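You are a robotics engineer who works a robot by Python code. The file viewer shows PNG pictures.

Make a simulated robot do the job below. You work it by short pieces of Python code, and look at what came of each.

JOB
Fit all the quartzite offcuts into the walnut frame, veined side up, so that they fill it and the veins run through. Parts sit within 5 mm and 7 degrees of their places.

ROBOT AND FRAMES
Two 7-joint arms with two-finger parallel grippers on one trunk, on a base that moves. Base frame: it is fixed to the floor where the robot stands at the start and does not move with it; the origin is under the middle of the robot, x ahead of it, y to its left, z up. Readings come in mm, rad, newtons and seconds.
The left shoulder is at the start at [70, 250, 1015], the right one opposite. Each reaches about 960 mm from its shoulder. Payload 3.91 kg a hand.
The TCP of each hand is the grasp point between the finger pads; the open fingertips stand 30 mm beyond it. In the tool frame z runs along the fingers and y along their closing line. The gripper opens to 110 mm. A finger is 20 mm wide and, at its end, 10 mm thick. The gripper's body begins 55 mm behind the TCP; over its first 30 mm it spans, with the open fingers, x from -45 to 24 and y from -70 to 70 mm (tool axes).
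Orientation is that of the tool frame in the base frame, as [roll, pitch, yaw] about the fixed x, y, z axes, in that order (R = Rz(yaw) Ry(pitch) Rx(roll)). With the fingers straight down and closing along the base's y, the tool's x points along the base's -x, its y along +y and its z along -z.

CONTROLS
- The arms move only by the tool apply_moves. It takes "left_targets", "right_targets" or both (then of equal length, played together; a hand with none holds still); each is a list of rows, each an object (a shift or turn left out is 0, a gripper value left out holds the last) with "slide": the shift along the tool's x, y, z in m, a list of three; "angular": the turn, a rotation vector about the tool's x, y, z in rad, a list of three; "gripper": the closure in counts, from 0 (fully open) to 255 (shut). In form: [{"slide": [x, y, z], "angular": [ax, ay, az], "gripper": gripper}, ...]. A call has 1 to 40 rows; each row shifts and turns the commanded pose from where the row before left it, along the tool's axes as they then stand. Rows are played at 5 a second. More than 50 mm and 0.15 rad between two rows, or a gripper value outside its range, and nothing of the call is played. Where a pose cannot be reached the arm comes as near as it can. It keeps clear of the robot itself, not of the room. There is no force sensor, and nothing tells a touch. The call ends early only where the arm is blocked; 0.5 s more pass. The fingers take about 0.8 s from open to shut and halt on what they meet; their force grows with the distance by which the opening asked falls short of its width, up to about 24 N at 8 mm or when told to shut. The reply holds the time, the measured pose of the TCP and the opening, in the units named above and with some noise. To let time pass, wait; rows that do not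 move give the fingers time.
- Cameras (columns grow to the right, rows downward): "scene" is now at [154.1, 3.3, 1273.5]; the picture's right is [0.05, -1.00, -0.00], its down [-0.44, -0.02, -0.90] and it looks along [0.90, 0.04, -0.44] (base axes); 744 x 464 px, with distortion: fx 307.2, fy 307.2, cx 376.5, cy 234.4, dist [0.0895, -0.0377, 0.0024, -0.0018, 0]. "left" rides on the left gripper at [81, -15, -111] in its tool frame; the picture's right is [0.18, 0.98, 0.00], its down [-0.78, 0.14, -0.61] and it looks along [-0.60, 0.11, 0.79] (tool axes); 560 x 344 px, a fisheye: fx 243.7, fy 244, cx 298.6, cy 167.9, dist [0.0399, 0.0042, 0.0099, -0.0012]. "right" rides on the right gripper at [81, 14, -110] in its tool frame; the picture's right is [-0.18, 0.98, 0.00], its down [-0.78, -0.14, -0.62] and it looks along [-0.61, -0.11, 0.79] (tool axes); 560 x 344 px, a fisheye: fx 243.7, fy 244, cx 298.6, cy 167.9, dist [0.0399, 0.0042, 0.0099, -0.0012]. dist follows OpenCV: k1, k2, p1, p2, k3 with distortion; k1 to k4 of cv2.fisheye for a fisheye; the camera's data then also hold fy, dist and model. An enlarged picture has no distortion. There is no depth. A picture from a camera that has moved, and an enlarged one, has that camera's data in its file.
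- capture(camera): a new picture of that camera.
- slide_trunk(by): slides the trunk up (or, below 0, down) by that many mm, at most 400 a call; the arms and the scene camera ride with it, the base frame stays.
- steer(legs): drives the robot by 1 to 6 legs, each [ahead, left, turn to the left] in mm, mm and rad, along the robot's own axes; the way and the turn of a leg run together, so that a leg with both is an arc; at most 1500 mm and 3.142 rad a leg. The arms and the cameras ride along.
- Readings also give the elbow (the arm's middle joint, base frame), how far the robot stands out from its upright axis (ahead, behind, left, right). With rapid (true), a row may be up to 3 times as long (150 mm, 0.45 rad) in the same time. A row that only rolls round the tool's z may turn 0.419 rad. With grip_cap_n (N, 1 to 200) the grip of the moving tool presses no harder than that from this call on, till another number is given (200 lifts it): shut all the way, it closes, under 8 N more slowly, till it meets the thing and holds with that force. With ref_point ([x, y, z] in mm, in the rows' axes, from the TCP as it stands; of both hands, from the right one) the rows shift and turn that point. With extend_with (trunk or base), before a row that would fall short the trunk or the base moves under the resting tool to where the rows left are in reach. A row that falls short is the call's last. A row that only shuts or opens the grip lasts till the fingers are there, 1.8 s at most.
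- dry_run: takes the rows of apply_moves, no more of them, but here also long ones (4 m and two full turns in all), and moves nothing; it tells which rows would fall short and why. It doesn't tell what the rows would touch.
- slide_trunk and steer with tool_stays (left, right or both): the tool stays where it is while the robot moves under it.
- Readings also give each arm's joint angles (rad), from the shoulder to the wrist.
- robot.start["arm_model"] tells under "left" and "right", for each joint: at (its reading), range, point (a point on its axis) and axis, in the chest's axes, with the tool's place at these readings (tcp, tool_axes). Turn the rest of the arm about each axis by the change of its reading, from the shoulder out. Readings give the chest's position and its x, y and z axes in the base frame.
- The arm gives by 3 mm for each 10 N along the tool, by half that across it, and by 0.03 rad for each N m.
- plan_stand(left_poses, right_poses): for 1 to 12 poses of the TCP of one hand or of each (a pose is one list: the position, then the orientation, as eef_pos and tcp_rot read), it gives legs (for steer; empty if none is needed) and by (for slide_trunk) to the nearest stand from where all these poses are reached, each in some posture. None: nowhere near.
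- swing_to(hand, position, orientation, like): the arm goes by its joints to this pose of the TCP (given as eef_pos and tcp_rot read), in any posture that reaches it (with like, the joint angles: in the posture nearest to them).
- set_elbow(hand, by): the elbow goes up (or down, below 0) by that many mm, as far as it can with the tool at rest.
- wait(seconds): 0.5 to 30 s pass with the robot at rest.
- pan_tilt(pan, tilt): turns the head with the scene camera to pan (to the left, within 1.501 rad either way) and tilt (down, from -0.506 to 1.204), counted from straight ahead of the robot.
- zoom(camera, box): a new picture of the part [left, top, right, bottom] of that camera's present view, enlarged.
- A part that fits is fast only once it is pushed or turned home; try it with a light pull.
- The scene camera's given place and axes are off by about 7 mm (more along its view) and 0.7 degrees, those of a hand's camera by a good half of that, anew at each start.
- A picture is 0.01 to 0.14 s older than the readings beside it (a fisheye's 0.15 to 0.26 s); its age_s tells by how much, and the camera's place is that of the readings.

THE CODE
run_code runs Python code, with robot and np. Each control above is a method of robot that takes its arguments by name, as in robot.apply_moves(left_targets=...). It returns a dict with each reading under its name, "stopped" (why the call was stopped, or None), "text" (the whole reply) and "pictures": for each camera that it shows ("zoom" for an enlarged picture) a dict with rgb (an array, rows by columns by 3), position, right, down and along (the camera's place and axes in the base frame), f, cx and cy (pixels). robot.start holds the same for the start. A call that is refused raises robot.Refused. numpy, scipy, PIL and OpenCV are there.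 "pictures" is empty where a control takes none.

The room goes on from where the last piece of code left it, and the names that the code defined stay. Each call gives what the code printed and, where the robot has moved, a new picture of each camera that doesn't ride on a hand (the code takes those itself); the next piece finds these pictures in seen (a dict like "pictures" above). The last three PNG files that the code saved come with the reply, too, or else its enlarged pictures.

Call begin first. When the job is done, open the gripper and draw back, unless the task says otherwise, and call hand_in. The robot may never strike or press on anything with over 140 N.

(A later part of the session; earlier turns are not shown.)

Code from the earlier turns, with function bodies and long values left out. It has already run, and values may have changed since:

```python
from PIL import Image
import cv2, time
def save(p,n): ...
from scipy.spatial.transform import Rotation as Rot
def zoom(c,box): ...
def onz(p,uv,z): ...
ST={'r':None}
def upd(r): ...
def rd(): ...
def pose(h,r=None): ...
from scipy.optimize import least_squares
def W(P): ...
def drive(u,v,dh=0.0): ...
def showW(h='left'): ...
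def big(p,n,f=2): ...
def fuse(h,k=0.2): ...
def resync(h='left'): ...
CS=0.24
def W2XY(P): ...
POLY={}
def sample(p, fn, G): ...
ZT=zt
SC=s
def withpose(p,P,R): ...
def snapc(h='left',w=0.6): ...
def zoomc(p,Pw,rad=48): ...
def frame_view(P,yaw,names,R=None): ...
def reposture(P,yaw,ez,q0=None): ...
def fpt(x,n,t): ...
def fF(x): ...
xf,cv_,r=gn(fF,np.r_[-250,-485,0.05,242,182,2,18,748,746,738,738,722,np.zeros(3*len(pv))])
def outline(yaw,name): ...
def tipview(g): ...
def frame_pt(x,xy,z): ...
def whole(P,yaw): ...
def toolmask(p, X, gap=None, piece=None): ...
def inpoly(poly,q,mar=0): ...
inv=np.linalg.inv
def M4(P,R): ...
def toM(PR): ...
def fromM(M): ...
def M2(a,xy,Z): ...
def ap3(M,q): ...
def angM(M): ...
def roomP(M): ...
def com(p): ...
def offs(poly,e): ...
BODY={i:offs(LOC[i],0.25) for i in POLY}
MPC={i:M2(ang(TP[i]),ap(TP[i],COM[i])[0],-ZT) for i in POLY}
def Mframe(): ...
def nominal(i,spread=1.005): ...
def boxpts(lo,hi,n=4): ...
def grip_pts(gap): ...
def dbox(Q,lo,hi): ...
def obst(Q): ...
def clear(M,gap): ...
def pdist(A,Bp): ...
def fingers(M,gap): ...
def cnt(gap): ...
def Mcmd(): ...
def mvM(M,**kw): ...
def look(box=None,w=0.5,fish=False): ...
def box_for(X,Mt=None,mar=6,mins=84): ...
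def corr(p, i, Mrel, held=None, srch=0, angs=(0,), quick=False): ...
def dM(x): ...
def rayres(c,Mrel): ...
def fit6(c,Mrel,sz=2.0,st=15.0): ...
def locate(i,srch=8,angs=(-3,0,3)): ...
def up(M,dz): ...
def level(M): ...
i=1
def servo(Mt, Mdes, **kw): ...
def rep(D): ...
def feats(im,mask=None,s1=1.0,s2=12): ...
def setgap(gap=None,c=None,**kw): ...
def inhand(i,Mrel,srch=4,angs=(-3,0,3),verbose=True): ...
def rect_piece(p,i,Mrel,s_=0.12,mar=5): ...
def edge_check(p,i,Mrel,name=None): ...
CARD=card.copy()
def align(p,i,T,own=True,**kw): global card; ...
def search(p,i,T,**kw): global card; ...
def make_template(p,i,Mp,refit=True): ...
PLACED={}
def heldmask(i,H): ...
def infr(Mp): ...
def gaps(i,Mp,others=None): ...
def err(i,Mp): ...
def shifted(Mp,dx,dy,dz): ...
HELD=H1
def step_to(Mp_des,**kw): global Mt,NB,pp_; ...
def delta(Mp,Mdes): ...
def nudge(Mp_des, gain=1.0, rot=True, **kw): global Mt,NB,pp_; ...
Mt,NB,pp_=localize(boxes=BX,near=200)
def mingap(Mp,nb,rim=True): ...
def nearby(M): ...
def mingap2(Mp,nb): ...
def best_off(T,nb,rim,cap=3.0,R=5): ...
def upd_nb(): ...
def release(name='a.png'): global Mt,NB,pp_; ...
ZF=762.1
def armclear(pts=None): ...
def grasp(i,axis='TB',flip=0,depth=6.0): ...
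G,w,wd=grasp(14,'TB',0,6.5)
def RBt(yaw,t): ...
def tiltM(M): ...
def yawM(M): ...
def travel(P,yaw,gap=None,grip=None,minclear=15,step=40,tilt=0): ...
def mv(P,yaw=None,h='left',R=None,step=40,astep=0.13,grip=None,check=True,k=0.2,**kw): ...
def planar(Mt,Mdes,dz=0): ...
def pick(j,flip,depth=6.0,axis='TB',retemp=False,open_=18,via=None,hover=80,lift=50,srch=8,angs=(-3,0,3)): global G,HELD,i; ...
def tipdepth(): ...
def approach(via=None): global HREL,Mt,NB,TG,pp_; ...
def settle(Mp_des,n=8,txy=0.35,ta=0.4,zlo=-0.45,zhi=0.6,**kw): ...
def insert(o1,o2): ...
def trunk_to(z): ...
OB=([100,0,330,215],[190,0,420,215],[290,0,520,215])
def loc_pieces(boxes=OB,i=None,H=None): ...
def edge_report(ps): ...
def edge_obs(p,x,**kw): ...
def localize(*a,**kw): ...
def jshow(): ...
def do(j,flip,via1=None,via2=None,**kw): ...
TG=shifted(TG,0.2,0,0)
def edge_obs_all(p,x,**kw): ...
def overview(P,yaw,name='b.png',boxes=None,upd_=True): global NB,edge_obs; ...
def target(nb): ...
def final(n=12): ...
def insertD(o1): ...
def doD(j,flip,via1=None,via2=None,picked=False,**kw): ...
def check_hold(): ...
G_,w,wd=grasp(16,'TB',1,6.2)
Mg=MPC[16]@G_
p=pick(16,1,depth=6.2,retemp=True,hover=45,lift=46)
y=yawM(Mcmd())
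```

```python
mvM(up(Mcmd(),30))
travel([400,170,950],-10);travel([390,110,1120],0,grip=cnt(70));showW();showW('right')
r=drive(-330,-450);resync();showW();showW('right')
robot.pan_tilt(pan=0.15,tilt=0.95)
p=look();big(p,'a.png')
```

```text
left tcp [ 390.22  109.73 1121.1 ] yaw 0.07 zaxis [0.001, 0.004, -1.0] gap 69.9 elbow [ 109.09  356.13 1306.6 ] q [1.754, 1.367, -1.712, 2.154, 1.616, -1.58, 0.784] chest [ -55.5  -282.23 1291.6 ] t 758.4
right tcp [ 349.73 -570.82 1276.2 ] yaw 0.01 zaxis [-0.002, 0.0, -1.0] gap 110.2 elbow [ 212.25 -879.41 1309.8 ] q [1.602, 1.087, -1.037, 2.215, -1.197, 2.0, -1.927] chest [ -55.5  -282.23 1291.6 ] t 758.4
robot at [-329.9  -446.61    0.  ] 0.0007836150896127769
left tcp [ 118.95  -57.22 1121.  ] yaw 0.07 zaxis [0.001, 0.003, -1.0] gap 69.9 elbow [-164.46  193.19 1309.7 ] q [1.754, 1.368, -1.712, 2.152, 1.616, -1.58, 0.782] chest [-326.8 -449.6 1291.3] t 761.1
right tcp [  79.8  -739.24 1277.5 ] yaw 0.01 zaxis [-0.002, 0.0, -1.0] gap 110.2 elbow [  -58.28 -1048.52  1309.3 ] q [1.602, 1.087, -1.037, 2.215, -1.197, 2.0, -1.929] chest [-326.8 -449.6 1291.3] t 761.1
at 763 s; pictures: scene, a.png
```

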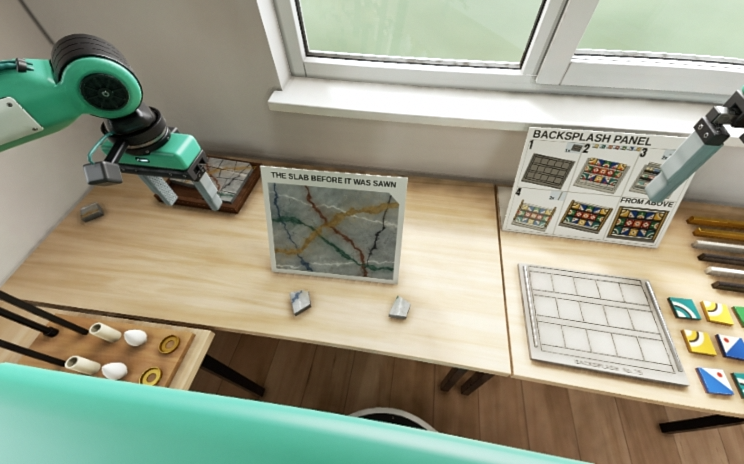

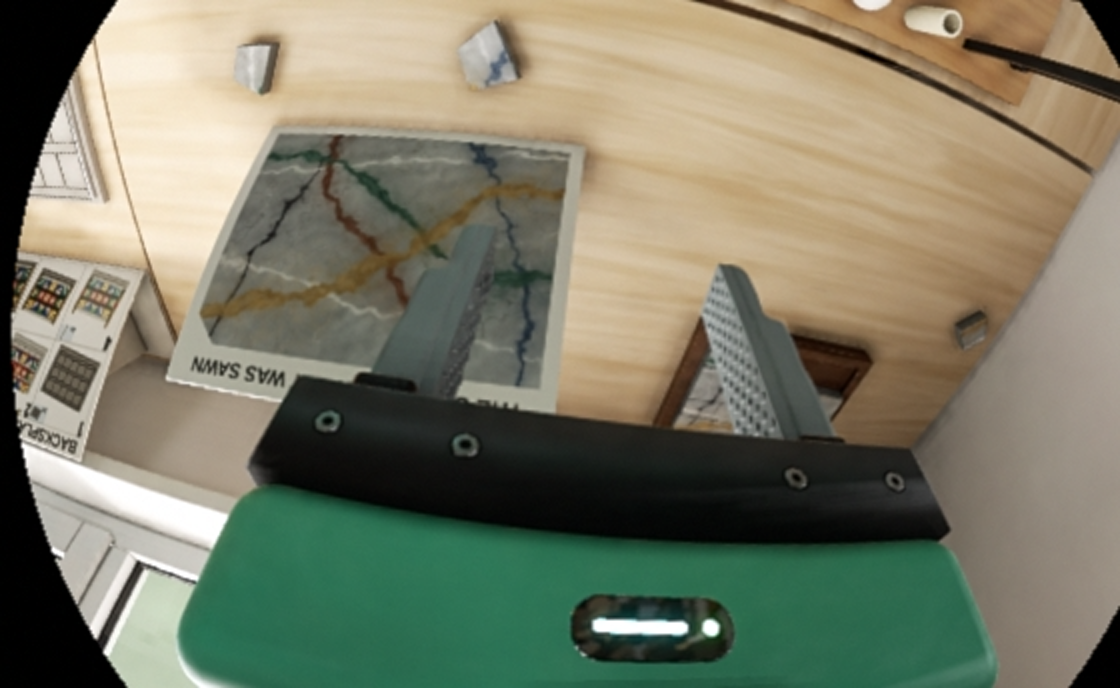

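```python
print('card foot',W(onz(p,np.array([[585,147],[275,127]])/2,722)))
for j,uv in ((17,[488,55]),(18,[253,66])):
    X=W(onz(p,np.array(uv)/2,740))[0];print(j,X,roomP(MPC[j]));MPC[j][:2,3]=W2XY(X)[0]
def setdown(P,name=None):
    M=Mcmd();travel([P[0],P[1],roomP(M)[2]],yawM(M),step=30)
    zt=ZT+HELD[2,3]   # TCP height at which the piece stands on the table
    mv([P[0],P[1],zt+8],step=15);Mt_=toM(look(w=0.5)['tcp']);h=-(Mt_@HELD)[2,3]-ZT;print('height',h)
    mvM(up(Mcmd(),-(h-0.3)),step=4);Mt_=toM(look(w=0.5)['tcp']);print('height',-(Mt_@HELD)[2,3]-ZT)
    MPC[i]=level(Mt_@HELD);MPC[i][2,3]=-ZT
    g=ST['r']['left_finger_gap'];setgap(g+6);setgap(g+16);mvM(up(Mcmd(),12),step=6);mvM(up(Mcmd(),35),step=20)
    p,c,Mt_,Mp=locate(i);MPC[i]=level(Mp);return p
travel([100,-150,900],28)
p=pick(17,0,depth=9,retemp=True,srch=10,angs=(-6,-3,0,3,6));save(p,'c.png');print(POLY[17])
travel([110,-20,820],yawM(Mcmd()));jshow()
p=setdown([190,200]);save(p,'a.png');jshow();print(armclear())
```

```text
card foot [[ 186.29  -59.67  722.  ]
 [ 198.06 -418.46  722.  ]]
17 [ 102.43 -167.12  740.  ] [  95.7  -186.45  740.25]
18 [ 124.06 -428.85  740.  ] [ 114.27 -449.89  740.25]
located 17 ncc 0.990 [ 106.23 -168.21  740.03] ang 60.40 moved [ 1.09 -3.8 ]
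template 0.99 [[0.1, -0.0], [0.5, -0.0], [-0.2, 0.1], [0.0, 0.3]]
clear (48, 'card') ((190, 'posts'), (156, 'card'))
located 17 ncc 0.979 [ 107.17 -168.55  739.91] ang 60.35 moved [ 0.33 -0.91]
grasp error xyz [-0.65  0.06 -0.29] rot(mrad) [-1.  -2.2 -4.5]
in hand ncc 0.949 change xyz [ 0.11 -0.09  0.65] rot(mrad) [ 5.4 -0.2  1.6] top at tool z 21.95 gap 45.7
in hand ncc 0.937 change xyz [-0.03 -0.    0.06] rot(mrad) [-0.2 -0.8  0.4] top at tool z 22.00 gap 45.7
held xyz [ 0.82 -0.08  0.92] rot(mrad) [1.7 1.5 1.1] depth 8.10
left tcp [ 105.78 -171.81  811.7 ] yaw 27.97 zaxis [-0.001, 0.002, -1.0] gap 45.7 elbow [ -33.88  115.35 1191.4 ] q [1.194, 0.955, -1.927, 1.962, 1.059, -1.073, 1.669] chest [-327.86 -449.62 1286.9 ] t 773.3
[[ 51.39 132.37]
 [ 95.46 135.69]
 [105.62 179.38]
 [ 44.44 179.6 ]]
q [1.262, 1.234, -1.972, 1.864, 1.213, -0.948, 1.253] elbow [-119.  173. 1231.]
height 7.08613316445269
height 1.505542534594838
located 17 ncc 0.991 [193.25 203.3  740.58] ang 59.97 moved [-0.74 -1.13]
q [1.21, 1.185, -1.883, 1.162, 1.717, -0.925, 0.433] elbow [-107.  164. 1221.]
((191, 'posts'), (116, 'posts'))
at 784 s; pictures: scene, c.png, a.png
```

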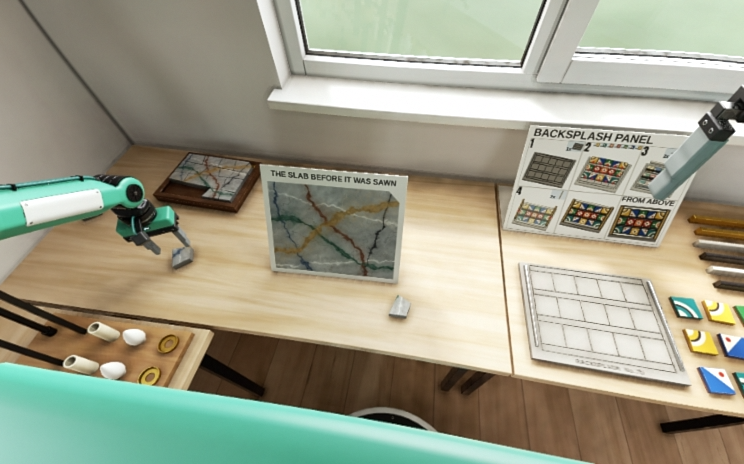

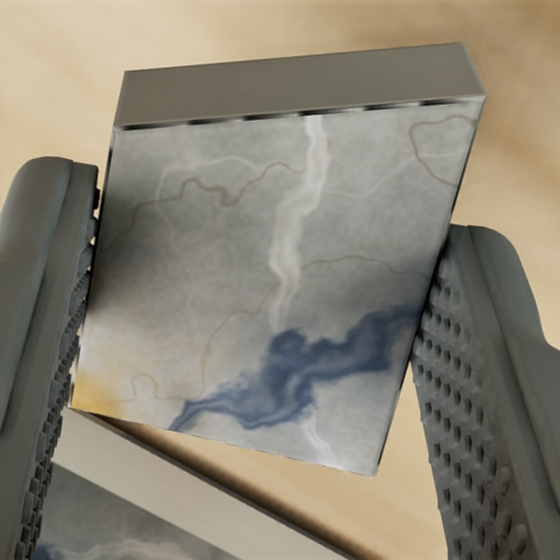

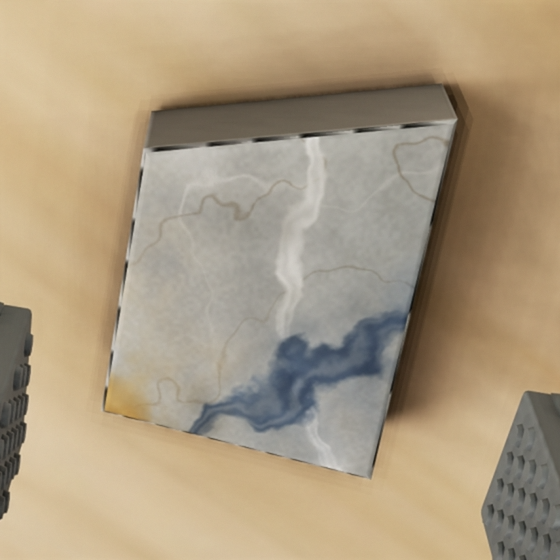

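```python
mvM(up(Mcmd(),30))
travel([110,20,860],0);travel([100,-250,860],-15);jshow()
p=pick(18,1,depth=9,retemp=True,srch=10,angs=(-6,-3,0,3,6));save(p,'c.png');print(POLY[18])
y=yawM(Mcmd())
travel([105,-330,820],y);travel([105,-10,830],y);jshow()
p=setdown([230,90]);save(p,'a.png');jshow();print(armclear())
```

```text
q [1.276, 0.813, -1.929, 2.054, 1.094, -1.185, 1.114] elbow [  14.   76. 1199.]
located 18 ncc 0.965 [ 124.22 -431.85  740.06] ang -76.94 moved [ 2.99 -0.16]
template 0.965 [[0.3, -0.0], [0.1, -0.2], [0.3, 0.4], [-0.2, 0.1]]
clear (36, 'card') ((185, 'card'), (133, 'card'))
located 18 ncc 0.980 [ 123.83 -432.24  740.19] ang -76.94 moved [0.39 0.4 ]
grasp error xyz [ 0.02  1.22 -1.5 ] rot(mrad) [ 0.  -0.4 -0.9]
located 18 ncc 0.980 [ 123.9  -432.25  740.13] ang -76.93 moved [0.4  0.33]
grasp error xyz [-0.1   0.33  0.33] rot(mrad) [-0.  -0.6 -0.9]
in hand ncc 0.923 change xyz [0.13 0.09 0.42] rot(mrad) [-1.1  3.7 -5.7] top at tool z 21.10 gap 42.0
in hand ncc 0.917 change xyz [-0.01  0.01  0.02] rot(mrad) [-1.2 -0.3  0. ] top at tool z 21.12 gap 42.0
held xyz [-0.04  0.11  0.02] rot(mrad) [-0.5  0.3 -6.3] depth 8.99
left tcp [ 125.8  -434.86  811.6 ] yaw -15.34 zaxis [-0.002, -0.001, -1.0] gap 42.0 elbow [  92.58  -85.9  1132.6 ] q [1.171, 0.33, -1.864, 1.728, 1.105, -1.239, 1.267] chest [-326.21 -452.04 1286.1 ] t 801.3
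[[ 96.91 135.79]
 [154.05 139.93]
 [144.69 179.67]
 [107.21 179.38]]
q [1.292, 1.264, -1.997, 1.878, 1.222, -0.944, 0.48] elbow [-132.  177. 1241.]
height 8.915160640753015
height -0.4847681474540195
located 18 ncc 0.986 [227.91  91.61 739.98] ang -77.28 moved [0.28 0.56]
q [1.288, 1.08, -1.951, 1.321, 1.592, -0.922, -0.009] elbow [ -66.  144. 1222.]
((202, 'posts'), (119, 'card'))
at 814 s; pictures: scene, c.png, a.png
```

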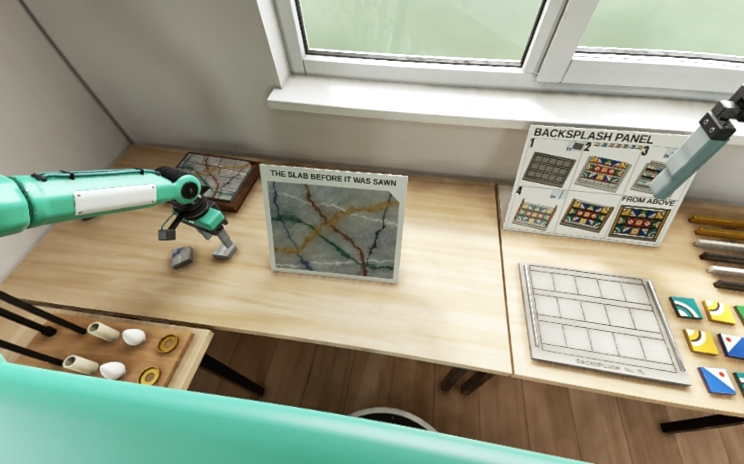

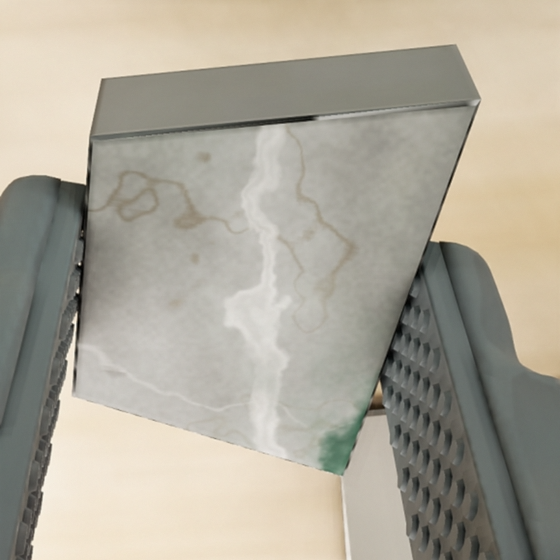

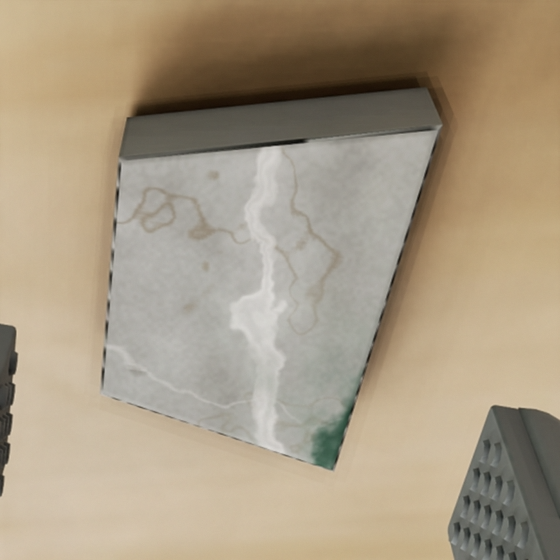

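```python
mvM(up(Mcmd(),30))
travel([170,60,1000],0);travel([120,-55,1120],0);showW()
r=drive(-60,-282);resync();showW()
robot.pan_tilt(pan=0.6,tilt=0.9)
travel([440,220,950],-40,grip=0)
travel([470,250,900],-90)
M,NB,p=localize(boxes=OB,near=400,center=xf[:2],sp=3,srch=8);save(p,'a.png');jshow()
```

```text
left tcp [ 121.48  -56.28 1120.1 ] yaw -0.16 zaxis [-0.003, 0.004, -1.0] gap 57.6 elbow [-162.46  189.34 1300.3 ] q [1.719, 1.363, -1.67, 2.138, 1.618, -1.593, 0.77] chest [-327.03 -448.6  1289.8 ] t 819.2
robot at [ -57.5  -282.42    0.  ] -0.006216384910387229
left tcp [ 395.24  108.06 1121.1 ] yaw -0.5 zaxis [-0.002, 0.001, -1.0] gap 57.6 elbow [ 114.1   354.46 1303.2 ] q [1.719, 1.363, -1.67, 2.136, 1.62, -1.593, 0.768] chest [ -56.6  -282.96 1289.4 ] t 821.9
 loc: dx [-0.28  0.04 -0.69  0.61 -0.58  0.11] sd [0.1  0.1  0.07] edges 38 0.09 nb {1: (1.0, 0.99, -0.0, 0.1, -0.0, 0.0), 2: (1.0, 0.99, -0.0, 0.0, -0.2, 0.1), 14: (1.0, 0.95, 0.0, 0.0, -0.4, 0.0), 13: (1.0, 0.98, 0.0, -0.0, 0.0, -0.0), 12: (1.0, 0.99, -0.0, 0.1, -0.7, 0.1), 10: (1.0, 0.99, 0.0, 0.1, -0.6, 0.0), 9: (1.0, 0.99, 0.0, 0.1, -0.6, 0.1), 7: (1.0, 0.97, -0.0, -0.2, 0.5, -0.0), 8: (1.0, 0.98, -0.1, 0.0, -0.1, 0.1), 15: (1.0, 0.97, 0.0, 0.2, -0.1, 0.0), 11: (1.0, 0.99, 0.1, 0.0, -0.3, -0.0), 6: (1.0, 0.99, -0.0, 0.0, -0.3, -0.0), 4: (1.0, 0.98, -0.0, -0.1, -0.0, 0.0), 5: (1.0, 0.99, -0.0, 0.1, -0.4, 0.1), 16: (1.0, 0.97, -0.0, 0.1, 0.2, 0.0)}
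q [1.41, 1.262, -1.887, 1.574, 1.515, -1.105, -1.23] elbow [ 151.  341. 1263.]
at 828 s; pictures: scene, a.png
```

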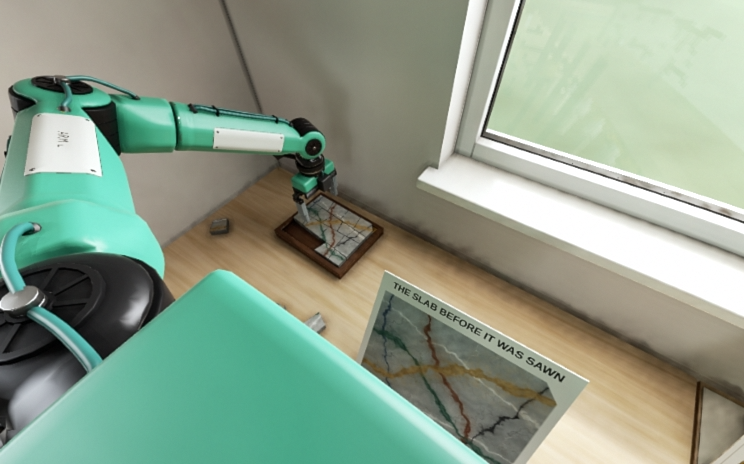

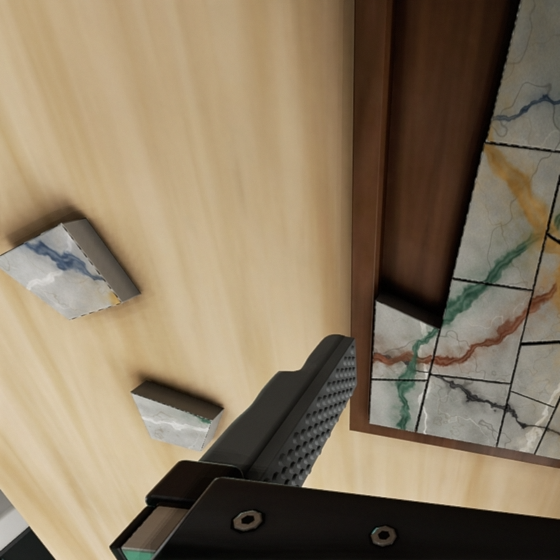

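```python
doD(18,1,via1=[([320,160,860],-20)],via2=[([340,190,850],-70)])
```

```text
located 18 ncc 0.984 [229.08  91.99 739.28] ang -77.22 moved [-0.38 -1.16]
clear (76, 'card') ((184, 'posts'), (117, 'card'))
located 18 ncc 0.969 [229.36  91.82 739.37] ang -77.22 moved [ 0.17 -0.29]
grasp error xyz [ 1.84 -0.09 -1.87] rot(mrad) [-0.4  3.6 -0.2]
located 18 ncc 0.966 [229.91  91.13 740.37] ang -77.19 moved [ 0.86 -0.83]
grasp error xyz [ 0.32 -0.37 -0.25] rot(mrad) [-0.5  3.1  0.3]
in hand ncc 0.894 change xyz [-0.51  0.08  0.02] rot(mrad) [-3.6  2.6 -1.2] top at tool z 24.07 gap 41.6
in hand ncc 0.881 change xyz [ 0.02 -0.01  0.02] rot(mrad) [-1.2  0.4  0.2] top at tool z 24.09 gap 41.6
held xyz [-0.08  0.09  0.31] rot(mrad) [-1.2  3.3 -1.7] depth 5.93
left tcp [231.45  88.11 813.2 ] yaw -15.06 zaxis [-0.0, 0.004, -1.0] gap 41.6 elbow [ 103.88  351.15 1231.5 ] q [1.091, 1.347, -2.058, 2.225, 0.777, -0.951, 0.918] chest [ -56.38 -282.76 1288.1 ] t 840.3
 loc: dx [-0.43  1.12  0.11 -0.07 -1.16 -2.31] sd [0.12 0.11 0.14] edges 10 0.05 nb {9: (1.0, 0.96, 0.0, 0.1, -0.6, 0.2), 11: (1.0, 0.99, 0.1, -0.1, -0.7, -0.1), 6: (0.2, 0.94, -0.1, 0.1, 1.1, 0.1), 16: (0.4, 0.91, -0.0, 0.1, -0.3, 0.0)}
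target off nominal x -0.43 y -0.04 ang 0.02 z 762.10 {'N': 1.24, 11: 0.93, 6: 0.98, 16: 0.87} entry [-3.   2.   3.1] [-4.5  0.   1.2] finger dist -13.3 release h 6.9 (167, 'back') ((220, 'posts'), (180, 'back'))
off nominal x -3.69 y 2.14 ang -0.12 z 789.97 {'N': -0.89, 11: 3.33, 6: 3.33, 16: 3.52}
off nominal x -4.00 y 2.49 ang -0.10 z 783.69 {'N': -1.25, 11: 3.68, 6: 3.71, 16: 3.74} tilt [ 4.4 -0.6]
off nominal x -3.16 y 1.50 ang -0.07 z 776.49 {'N': -0.26, 11: 2.66, 6: 2.67, 16: 3.16} tilt [ 4.2 -0.6]
off nominal x -1.48 y 0.35 ang -0.11 z 774.91 {'N': 0.89, 11: 1.37, 6: 1.39, 16: 1.77} tilt [ 4.3 -1. ]
off nominal x -0.46 y -0.30 ang -0.11 z 770.38 {'N': 1.55, 11: 0.59, 6: 0.66, 16: 0.93} tilt [ 3.2 -1. ]
off nominal x -0.60 y -0.24 ang -0.06 z 769.85 {'N': 1.47, 11: 0.62, 6: 0.75, 16: 1.06} tilt [ 4.  -0.8]
hold xyz [0.01 0.02 0.04] rot(mrad) [-0.2 -0.3 -0.3] edges [[-0.1, -0.1], [-0.1, 0.2], [0.0, -0.2], [0.1, 0.0]]
 loc: dx [-0.16  0.34 -0.7  -0.21 -0.9  -0.72] sd [0.11 0.09 0.12] edges 12 0.05 nb {9: (1.0, 0.95, -0.0, -0.0, -0.4, 0.2), 11: (1.0, 0.99, 0.0, -0.0, -0.4, -0.1), 6: (0.8, 0.94, 0.0, 0.1, -0.1, 0.0), 4: (0.4, 0.94, -0.0, -0.1, -0.4, 0.0), 16: (1.0, 0.99, 0.0, -0.1, -0.3, -0.1), 18: (1.0, 0.97, -0.1, 0.1, -0.0, 0.1)}
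RESULT 18 ncc 0.964 off nominal x -0.72 y -0.21 ang -0.07 z 762.16 tilt [ 0.9 -0.8] {'N': 1.34, 11: 0.83, 6: 0.75, 16: 1.2} | moved at release [-0.14  0.14 -0.  ]
q [1.325, 1.288, -2.0, 1.625, 1.442, -0.909, -1.26] elbow [ 139.  346. 1254.]
at 855 s; pictures: scene, b.png, c.png, a.png
```

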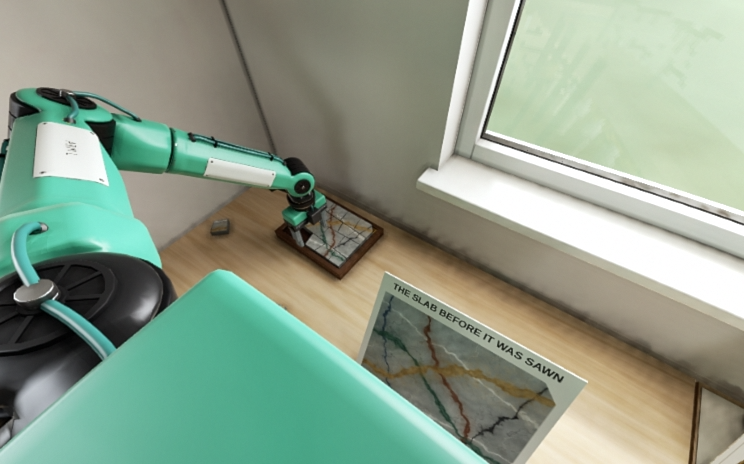

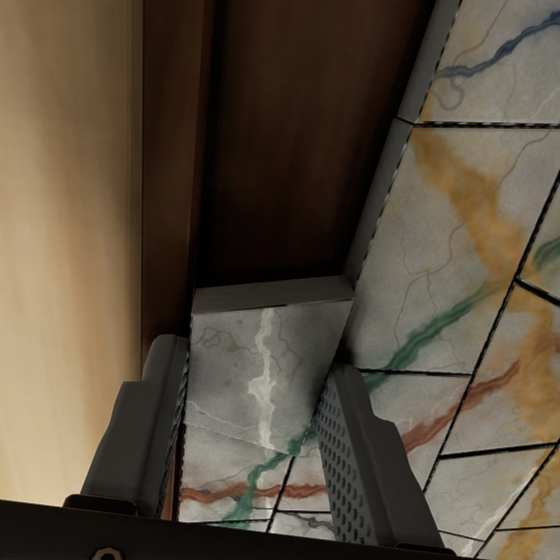

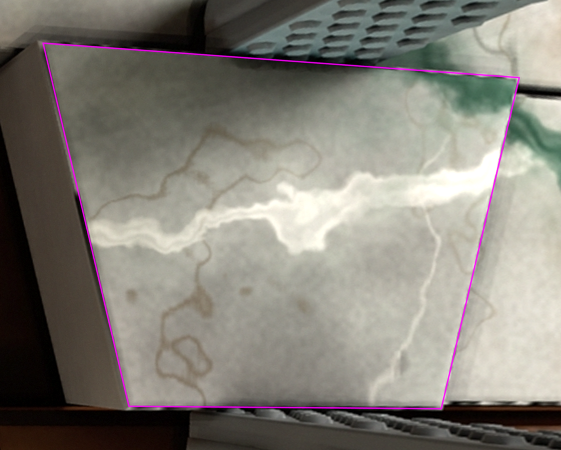

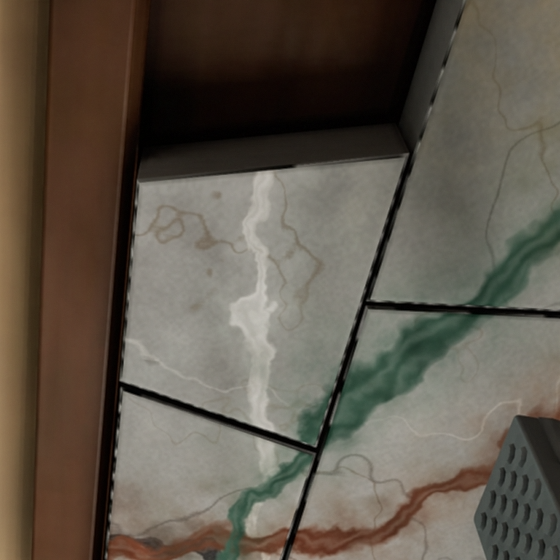

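```python
rd(); showW(); print(sorted(PLACED), 'cmd', roomP(Mcmd()))
assert 17 not in PLACED and 18 in PLACED and np.linalg.norm(roomP(Mcmd())-W(pose('left')[0]))<5
def target(nb):
    T0=nominal(i,1.0);T0=shifted(T0,0.0 if i==17 else -0.5,-0.1,0)
    f=lambda x:np.r_[x[:2],x[2]/5,[3*max(0,(0.7 if i==17 else 1.0)-g) for g in (mingap2(shifted(T0,x[0],x[1],0)@dM([0,0,0,0,0,x[2]]),nb))]]
    x=least_squares(f,np.zeros(3)).x
    return shifted(T0,x[0],x[1],0)@dM([0,0,0,0,0,x[2]])
mvM(up(Mcmd(),25))
doD(17,0,via1=[([310,230,860],10)],via2=[([320,260,850],70)])
```

```text
left tcp [415.   249.51 831.6 ] yaw -95.16 zaxis [-0.001, -0.001, -1.0] gap 79.9 elbow [ 139.04  346.4  1254.3 ] q [1.325, 1.288, -2.0, 1.625, 1.442, -0.909, -1.26] chest [ -55.12 -282.96 1292.3 ] t 855.2
[1, 2, 4, 5, 6, 7, 8, 9, 10, 11, 12, 13, 14, 15, 16, 18] cmd [416.15 249.5  832.55]
located 17 ncc 0.990 [193.76 202.81 740.78] ang 59.93 moved [ 0.49 -0.51]
clear (99, 'lantern') ((198, 'posts'), (135, 'posts'))
located 17 ncc 0.966 [193.06 202.48 740.48] ang 59.95 moved [0.33 0.7 ]
grasp error xyz [ 0.06 -0.01 -1.36] rot(mrad) [-0.6 -0.8 -0.2]
located 17 ncc 0.966 [192.97 202.82 740.72] ang 59.90 moved [-0.02  0.79]
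grasp error xyz [-0.84 -0.19 -0.55] rot(mrad) [-0.3 -0.8  0.1]
in hand ncc 0.917 change xyz [-0.26 -0.13  0.61] rot(mrad) [-3.  -3.2  2.9] top at tool z 24.97 gap 45.7
in hand ncc 0.907 change xyz [ 0.02  0.01 -0.06] rot(mrad) [ 0.6 -1.4 -0. ] top at tool z 24.90 gap 45.7
held xyz [ 0.71 -0.11  0.94] rot(mrad) [-0.3 -0.4  3.1] depth 5.27
left tcp [191.28 199.39 814.9 ] yaw 28.03 zaxis [-0.002, -0.004, -1.0] gap 45.7 elbow [  12.5   364.14 1284.4 ] q [0.97, 1.611, -1.976, 2.126, 0.902, -0.754, 1.3] chest [ -56.85 -282.24 1291.4 ] t 869.0
 loc: dx [ 0.84  0.35  0.04 -0.83 -0.1  -0.87] sd [0.12 0.11 0.16] edges 4 0.10 nb {10: (1.0, 0.97, 0.1, 0.1, 0.1, 0.2), 11: (0.9, 0.97, 0.0, 0.0, 0.2, 0.2), 6: (1.0, 1.0, 0.0, -0.1, 0.1, -0.0), 18: (1.0, 0.96, -0.2, 0.2, 0.6, 0.0)}
target off nominal x -0.78 y 0.08 ang -0.02 z 762.10 {'N': 1.19, 15: 1.77, 11: 1.01, 18: 0.61} entry [-2.  2.  3.] [-2.5  0.   1.2] finger dist -13.3 release h 6.3 (163, 'back') ((195, 'posts'), (174, 'back'))
off nominal x -2.17 y 2.10 ang 0.17 z 788.81 {'N': -0.74, 15: 3.83, 11: 3.07, 18: 2.38}
off nominal x -3.29 y 1.44 ang -0.35 z 777.31 {'N': -0.34, 15: 3.41, 11: 2.46, 18: 3.34} tilt [-0.  -1.4]
off nominal x -1.84 y 0.11 ang 0.16 z 774.80 {'N': 1.25, 15: 1.82, 11: 1.05, 18: 1.56} tilt [ 0.4 -0.9]
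off nominal x -1.72 y 0.89 ang 0.13 z 769.40 {'N': 0.46, 15: 2.6, 11: 1.83, 18: 1.64} tilt [ 0.7 -0.9]
off nominal x -1.50 y 0.77 ang 0.15 z 769.18 {'N': 0.59, 15: 2.45, 11: 1.68, 18: 1.4} tilt [ 0.7 -0.9]
off nominal x -0.72 y 0.16 ang 0.14 z 768.49 {'N': 1.19, 15: 1.79, 11: 1.01, 18: 0.51} tilt [-0.1 -0.9]
hold xyz [ 0.02 -0.03 -0.05] rot(mrad) [-0.3 -0.8 -0.7] edges [[-0.1, 0.1], [-0.2, -0.5], [0.0, -0.2], [-0.4, 0.2]]
 loc: dx [-0.01  0.27 -0.36 -0.71 -0.45  0.44] sd [0.09 0.09 0.13] edges 6 0.05 nb {10: (1.0, 0.97, 0.1, -0.0, 0.3, 0.1), 9: (1.0, 0.98, 0.1, -0.1, 0.2, 0.1), 15: (0.7, 0.95, 0.0, 0.2, -0.4, 0.1), 11: (0.9, 0.99, -0.1, 0.1, 0.7, 0.1), 6: (1.0, 0.99, 0.0, -0.1, 0.1, 0.0), 16: (1.0, 0.98, -0.1, 0.1, 0.8, 0.0), 18: (1.0, 0.97, 0.0, -0.0, 0.2, 0.1), 17: (1.0, 0.99, -0.1, 0.0, -0.3, -0.1)}
RESULT 17 ncc 0.991 off nominal x -0.79 y 0.28 ang 0.10 z 762.31 tilt [-1.1  1.2] {'N': 1.15, 15: 1.61, 11: 0.94, 18: 0.61} | moved at release [-0.07  0.04 -0.01]
q [1.105, 1.325, -1.703, 1.51, 1.482, -0.977, 1.709] elbow [ 116.  348. 1232.]
at 882 s; pictures: scene, b.png, c.png, a.png
```

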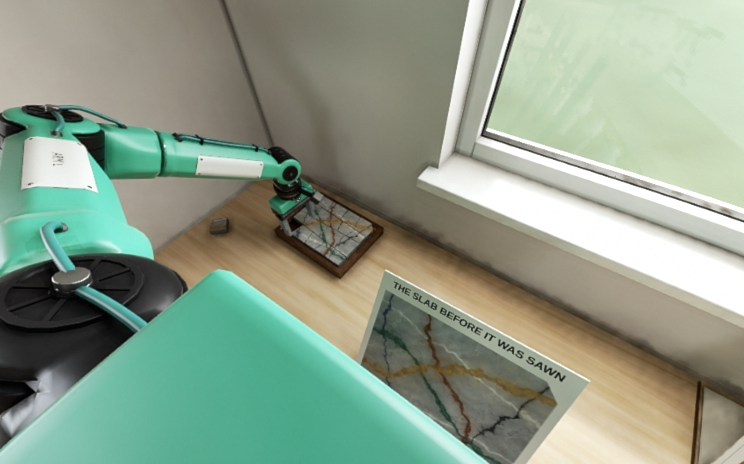

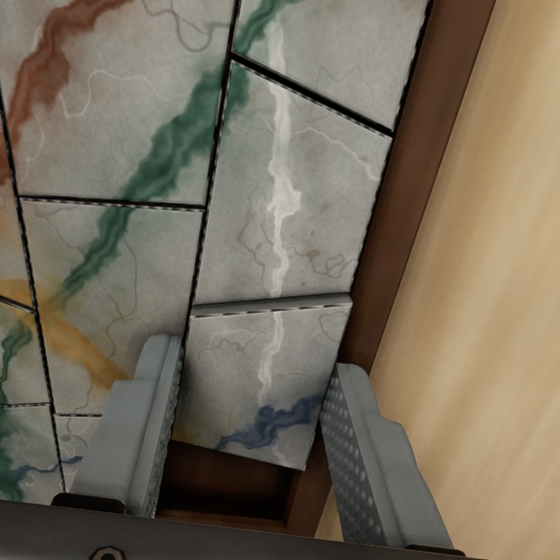

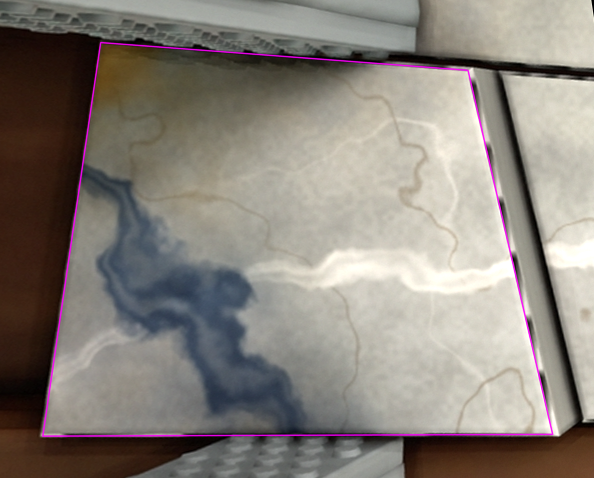

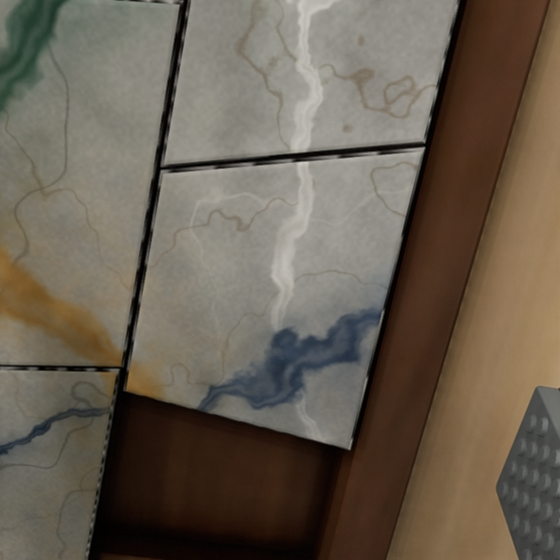

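```python
i=3;print('slot',gaps(3,nominal(3,1.0)))
mvM(up(Mcmd(),25))
travel([370,400,860],120)
trunk_to(1235);jshow();print(armclear())
p=pick(3,1,depth=6.5,via=[([325,500,850],136)]);save(p,'c.png')
assert tipdepth()>4 and np.linalg.norm((G@HELD)[:2,3])<2.5
o1,o2=approach(via=[([350,430,845],110),([370,380,850],10),([400,360,850],-85)]);save(pp_,'b.png');jshow()
```

```text
slot {'L': 1.93, 'N': 1.54, 15: 1.44, 11: 5.35, 17: 0.14}
trunk [768.2, -396.6, 1238.0] tool moved [-0.2 -0.1  0.4]
q [1.213, 1.541, -1.696, 1.503, 1.59, -1.089, 2.056] elbow [  45.  364. 1224.]
((153, 'posts'), (169, 'posts'))
located 3 ncc 0.996 [312.45 566.24 740.62] ang 132.26 moved [-0.03 -0.2 ]
clear (24, 'left') ((140, 'posts'), (30, 'left'))
located 3 ncc 0.993 [311.75 566.47 740.23] ang 132.30 moved [-0.24  0.7 ]
grasp error xyz [-0.25 -1.01 -1.02] rot(mrad) [-3.5  4.6 -2. ]
located 3 ncc 0.993 [311.96 566.19 739.57] ang 132.24 moved [0.04 0.5 ]
grasp error xyz [0.42 0.02 0.59] rot(mrad) [-3.8  5.  -2.1]
in hand ncc 0.942 change xyz [-0.41  0.16  0.26] rot(mrad) [1.4 6.  0.9] top at tool z 23.19 gap 49.5
in hand ncc 0.942 change xyz [0.01 0.02 0.06] rot(mrad) [-0.7 -1.5  0.3] top at tool z 23.24 gap 49.5
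held xyz [ 0.11  0.2  -0.29] rot(mrad) [-3.2  4.4  2.1] depth 6.85
left tcp [309.72 568.14 814.2 ] yaw 135.81 zaxis [0.0, 0.003, -1.0] gap 49.5 elbow [  68.84  362.34 1201.8 ] q [0.986, 1.456, -1.679, 0.916, 1.984, -0.993, 1.714] chest [ -56.92 -282.3  1238.  ] t 896.2
 loc: dx [ 0.02 -0.09  0.23  0.31 -0.14 -1.61] sd [0.17 0.14 0.2 ] edges 4 0.02 nb {12: (1.0, 0.96, 0.1, 0.2, -0.2, 0.1), 15: (0.4, 0.93, 0.0, -0.2, 1.4, -0.1), 17: (0.4, 0.95, -0.1, 0.1, -1.1, 0.2)}
target off nominal x -0.80 y -0.15 ang 0.01 z 762.10 {'L': 1.13, 'N': 1.69, 15: 1.37, 11: 6.13, 17: 0.97} entry [-2.5  1.5  3.1] [0. 0. 1.] finger dist -13.3 release h 7.8 (157, 'back') ((141, 'posts'), (159, 'posts'))
off nominal x -3.86 y 0.67 ang -0.25 z 788.29 {'L': -2.04, 'N': 0.78, 15: 2.32, 11: 9.34, 17: 3.77}
q [0.958, 1.37, -1.454, 1.428, 1.511, -1.07, -1.581] elbow [  94.  352. 1182.]
at 906 s; pictures: scene, c.png, b.png
```

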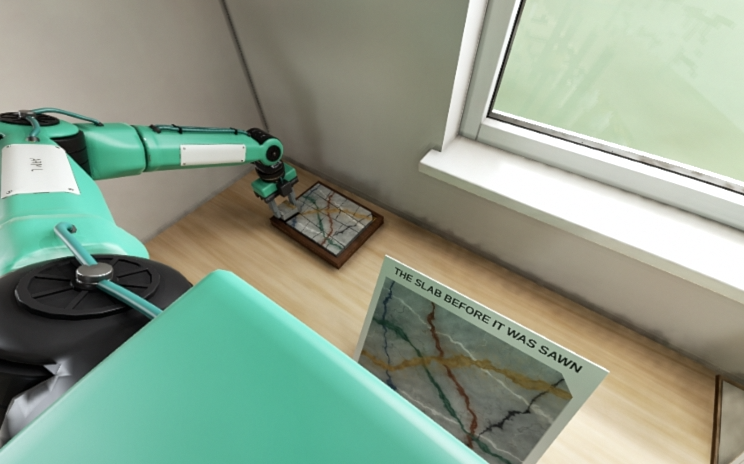

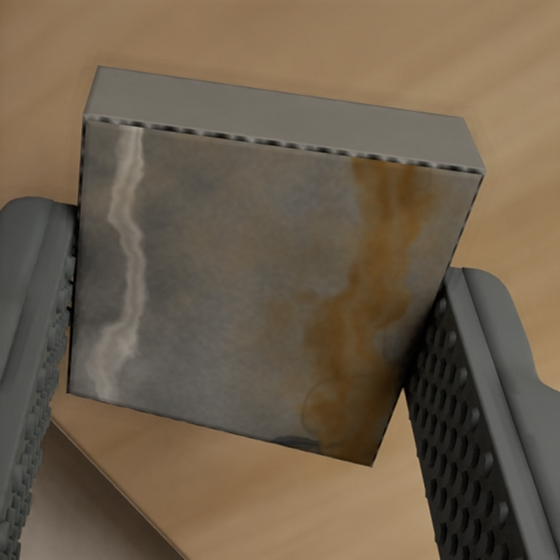

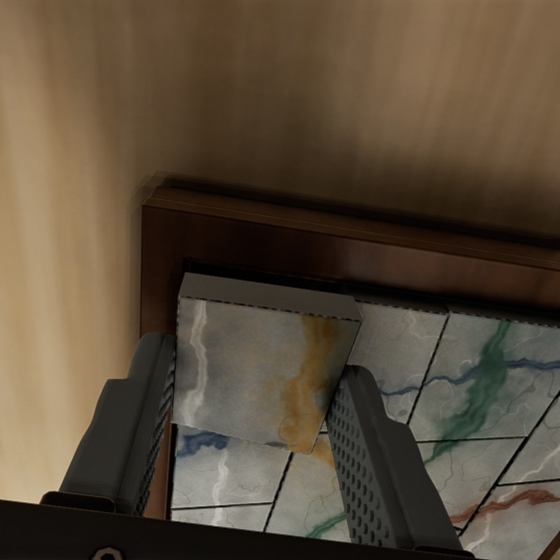

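```python
TG=shifted(TG,0.1,0,0)
ok=insertD(o1);save(pp_,'b.png')
if ok and check_hold(): release()
else: print('NOT RELEASED')
```

```text
off nominal x -1.97 y 1.95 ang 0.33 z 777.68 {'L': -0.12, 'N': -0.51, 15: 3.69, 11: 7.43, 17: 1.68} tilt [3.1 0.7]
off nominal x -0.91 y -0.13 ang 0.28 z 775.01 {'L': 0.95, 'N': 1.58, 15: 1.51, 11: 6.15, 17: 0.97} tilt [1.8 0.2]
off nominal x -0.24 y -0.65 ang 0.32 z 770.95 {'L': 1.61, 'N': 2.09, 15: 0.95, 11: 5.4, 17: 0.37} tilt [ 1.6 -0. ]
off nominal x -1.32 y -0.13 ang -0.19 z 770.24 {'L': 0.53, 'N': 1.6, 15: 1.34, 11: 6.7, 17: 1.39} tilt [1.9 1.1]
off nominal x -0.94 y 0.83 ang -0.23 z 770.64 {'L': 0.89, 'N': 0.62, 15: 2.25, 11: 6.46, 17: 0.87} tilt [2.5 1.5]
hold xyz [-0.04 -0.   -0.04] rot(mrad) [0.3 0.  0.3] edges [[0.0, -0.1], [0.2, -0.1], [-0.1, -0.2], [-0.0, 0.6]]
 loc: dx [-0.09  0.66 -0.39 -1.12 -0.23 -1.79] sd [0.12 0.11 0.16] edges 4 0.04 nb {12: (0.9, 0.96, -0.1, -0.0, -0.2, 0.1), 15: (0.9, 0.92, -0.0, 0.1, 1.0, 0.1), 11: (0.7, 0.93, 0.1, 0.0, 0.6, -0.0), 17: (1.0, 0.95, -0.0, 0.2, 0.4, 0.1), 3: (1.0, 0.99, 0.0, -0.5, -1.6, -0.1)}
RESULT 3 ncc 0.994 off nominal x -0.94 y 0.28 ang -0.36 z 762.50 tilt [-0.8  1.2] {'L': 0.88, 'N': 1.05, 15: 1.67, 11: 6.48, 17: 0.88} | moved at release [ 0.03 -0.46 -0.09]
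at 915 s; pictures: scene, b.png, c.png, a.png
```

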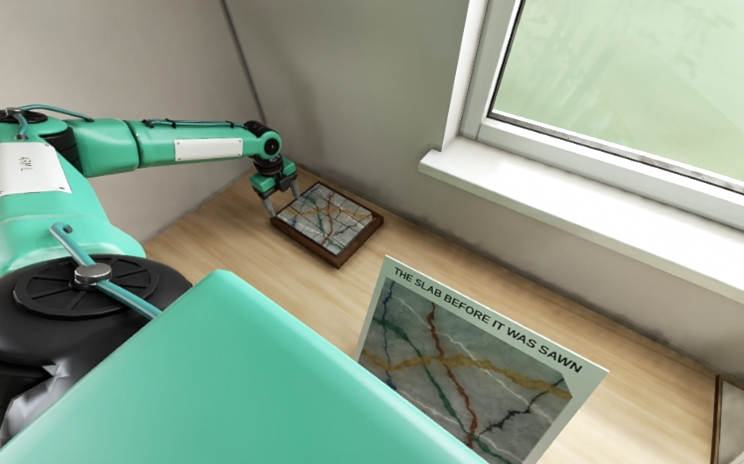

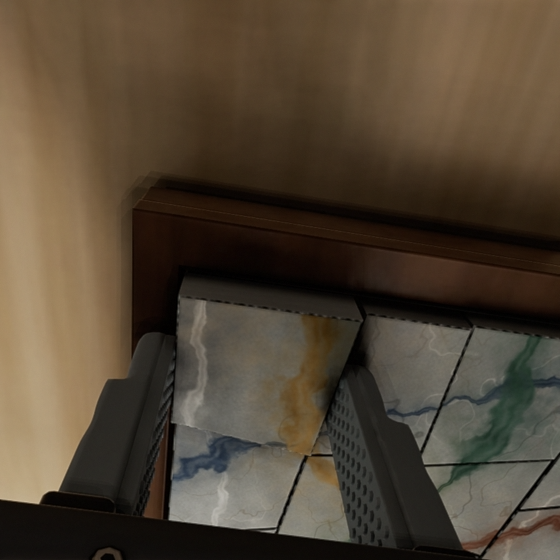

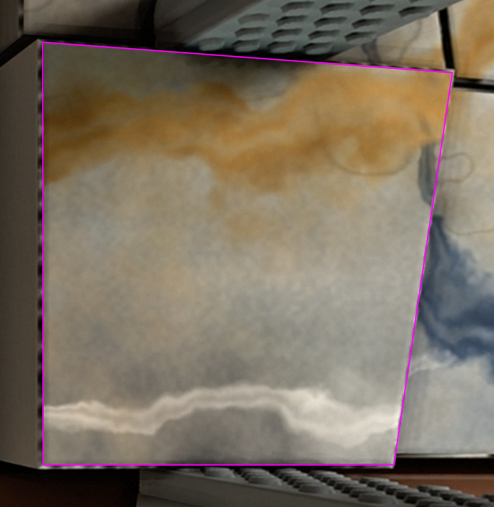

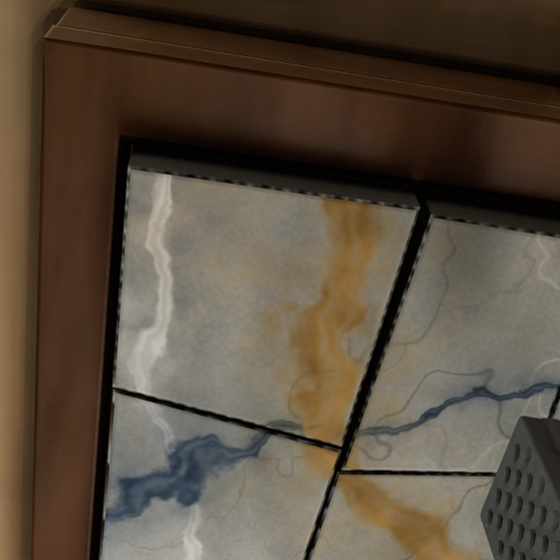

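```python
mvM(up(Mcmd(),30))
travel([430,300,900],-60)
M,p=overview([480,250,930],-90)
M,ps=loc_pieces();edge_report(ps)
for j in sorted(PLACED):
    cc=[c for c in (corr(z,j,inv(M)@PLACED[j]) for z in ps) if c]
    c=max(cc,key=lambda c:c['area']);Mr,sd=fit6(c,inv(M)@PLACED[j],5,30);Mp=M@Mr
    print(j,'ncc %.2f'%c['ncc'],err(j,Mp),'tilt deg %.1f'%np.degrees(np.hypot(*Mp[:2,2])))
G_=np.dstack(np.meshgrid(np.arange(-145,145,0.3),np.arange(-115,115,0.3)))
im,ok=sample(ps[1],lambda q:frame_pt(xf,q,ZF),G_)
ref=cv2.remap(CARD,((G_[...,0]/SC+120)/CS).astype(np.float32),((G_[...,1]/SC+90)/CS).astype(np.float32),cv2.INTER_LINEAR)
Image.fromarray(np.hstack([im,ref])).save('a.png')
```

```text
{1: [0.0, -0.3, -0.2], 2: [0.1, -0.5, 0.3], 14: [0.7, -0.7, 0.2], 13: [0.5, -0.8, 0.3], 12: [-1.2, -0.4, -0.1], 10: [-1.5, -0.0, -0.3], 9: [-0.9, -0.0, 0.1], 7: [-0.0, -0.4, -0.3], 8: [-0.5, -0.7, 0.1], 15: [-0.1, -0.8, 0.4], 11: [-0.4, -0.0, -0.0], 6: [-0.2, -0.2, -0.3], 4: [0.0, -0.5, -0.0], 5: [0.0, -0.0, 0.3], 16: [-0.2, -0.2, 0.2], 18: [-1.0, 0.0, -0.0], 17: [-0.9, 0.1, 0.1], 3: [-1.0, 0.4, -0.3]}
dx [-0.31  0.03  0.07  0.15 -1.04 -1.71] res 0.01570374639970004
{'R': (46, -0.0, 0.13), 'N': (30, 0.05, 0.17), 'F': (51, 0.05, 0.08), 'L': (9, 1.77, 0.83)}
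1 ncc 0.99 off nominal x 0.01 y -0.33 ang -0.23 z 762.04 tilt deg 0.3
2 ncc 0.99 off nominal x 0.12 y -0.50 ang 0.27 z 762.04 tilt deg 0.0
3 ncc 0.99 off nominal x -0.97 y 0.40 ang -0.32 z 761.99 tilt deg 0.4
4 ncc 0.98 off nominal x 0.02 y -0.50 ang -0.02 z 762.14 tilt deg 0.1
5 ncc 0.98 off nominal x 1.06 y 0.25 ang 0.21 z 760.37 tilt deg 0.7
6 ncc 0.99 off nominal x -0.24 y -0.17 ang -0.24 z 762.22 tilt deg 0.2
7 ncc 0.95 off nominal x 0.09 y -0.47 ang -0.20 z 761.89 tilt deg 0.4
8 ncc 0.98 off nominal x -0.46 y -0.66 ang 0.04 z 762.09 tilt deg 0.0
9 ncc 0.99 off nominal x -0.80 y -0.04 ang 0.10 z 761.88 tilt deg 0.4
10 ncc 0.99 off nominal x -1.47 y -0.05 ang -0.29 z 762.03 tilt deg 0.1
11 ncc 0.99 off nominal x -0.34 y -0.01 ang 0.01 z 761.81 tilt deg 0.5
12 ncc 0.99 off nominal x -1.20 y -0.46 ang -0.10 z 761.88 tilt deg 0.2
13 ncc 0.98 off nominal x 0.46 y -0.75 ang 0.31 z 762.13 tilt deg 0.2
14 ncc 0.95 off nominal x 0.74 y -0.74 ang 0.30 z 761.90 tilt deg 0.2
15 ncc 0.97 off nominal x -0.13 y -0.84 ang 0.42 z 761.80 tilt deg 0.5
16 ncc 0.97 off nominal x -0.25 y -0.20 ang 0.23 z 762.15 tilt deg 0.0
17 ncc 0.99 off nominal x -0.91 y 0.08 ang 0.14 z 762.37 tilt deg 0.2
18 ncc 0.97 off nominal x -0.92 y 0.05 ang -0.01 z 761.93 tilt deg 0.1
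at 919 s; pictures: scene, a.png
```

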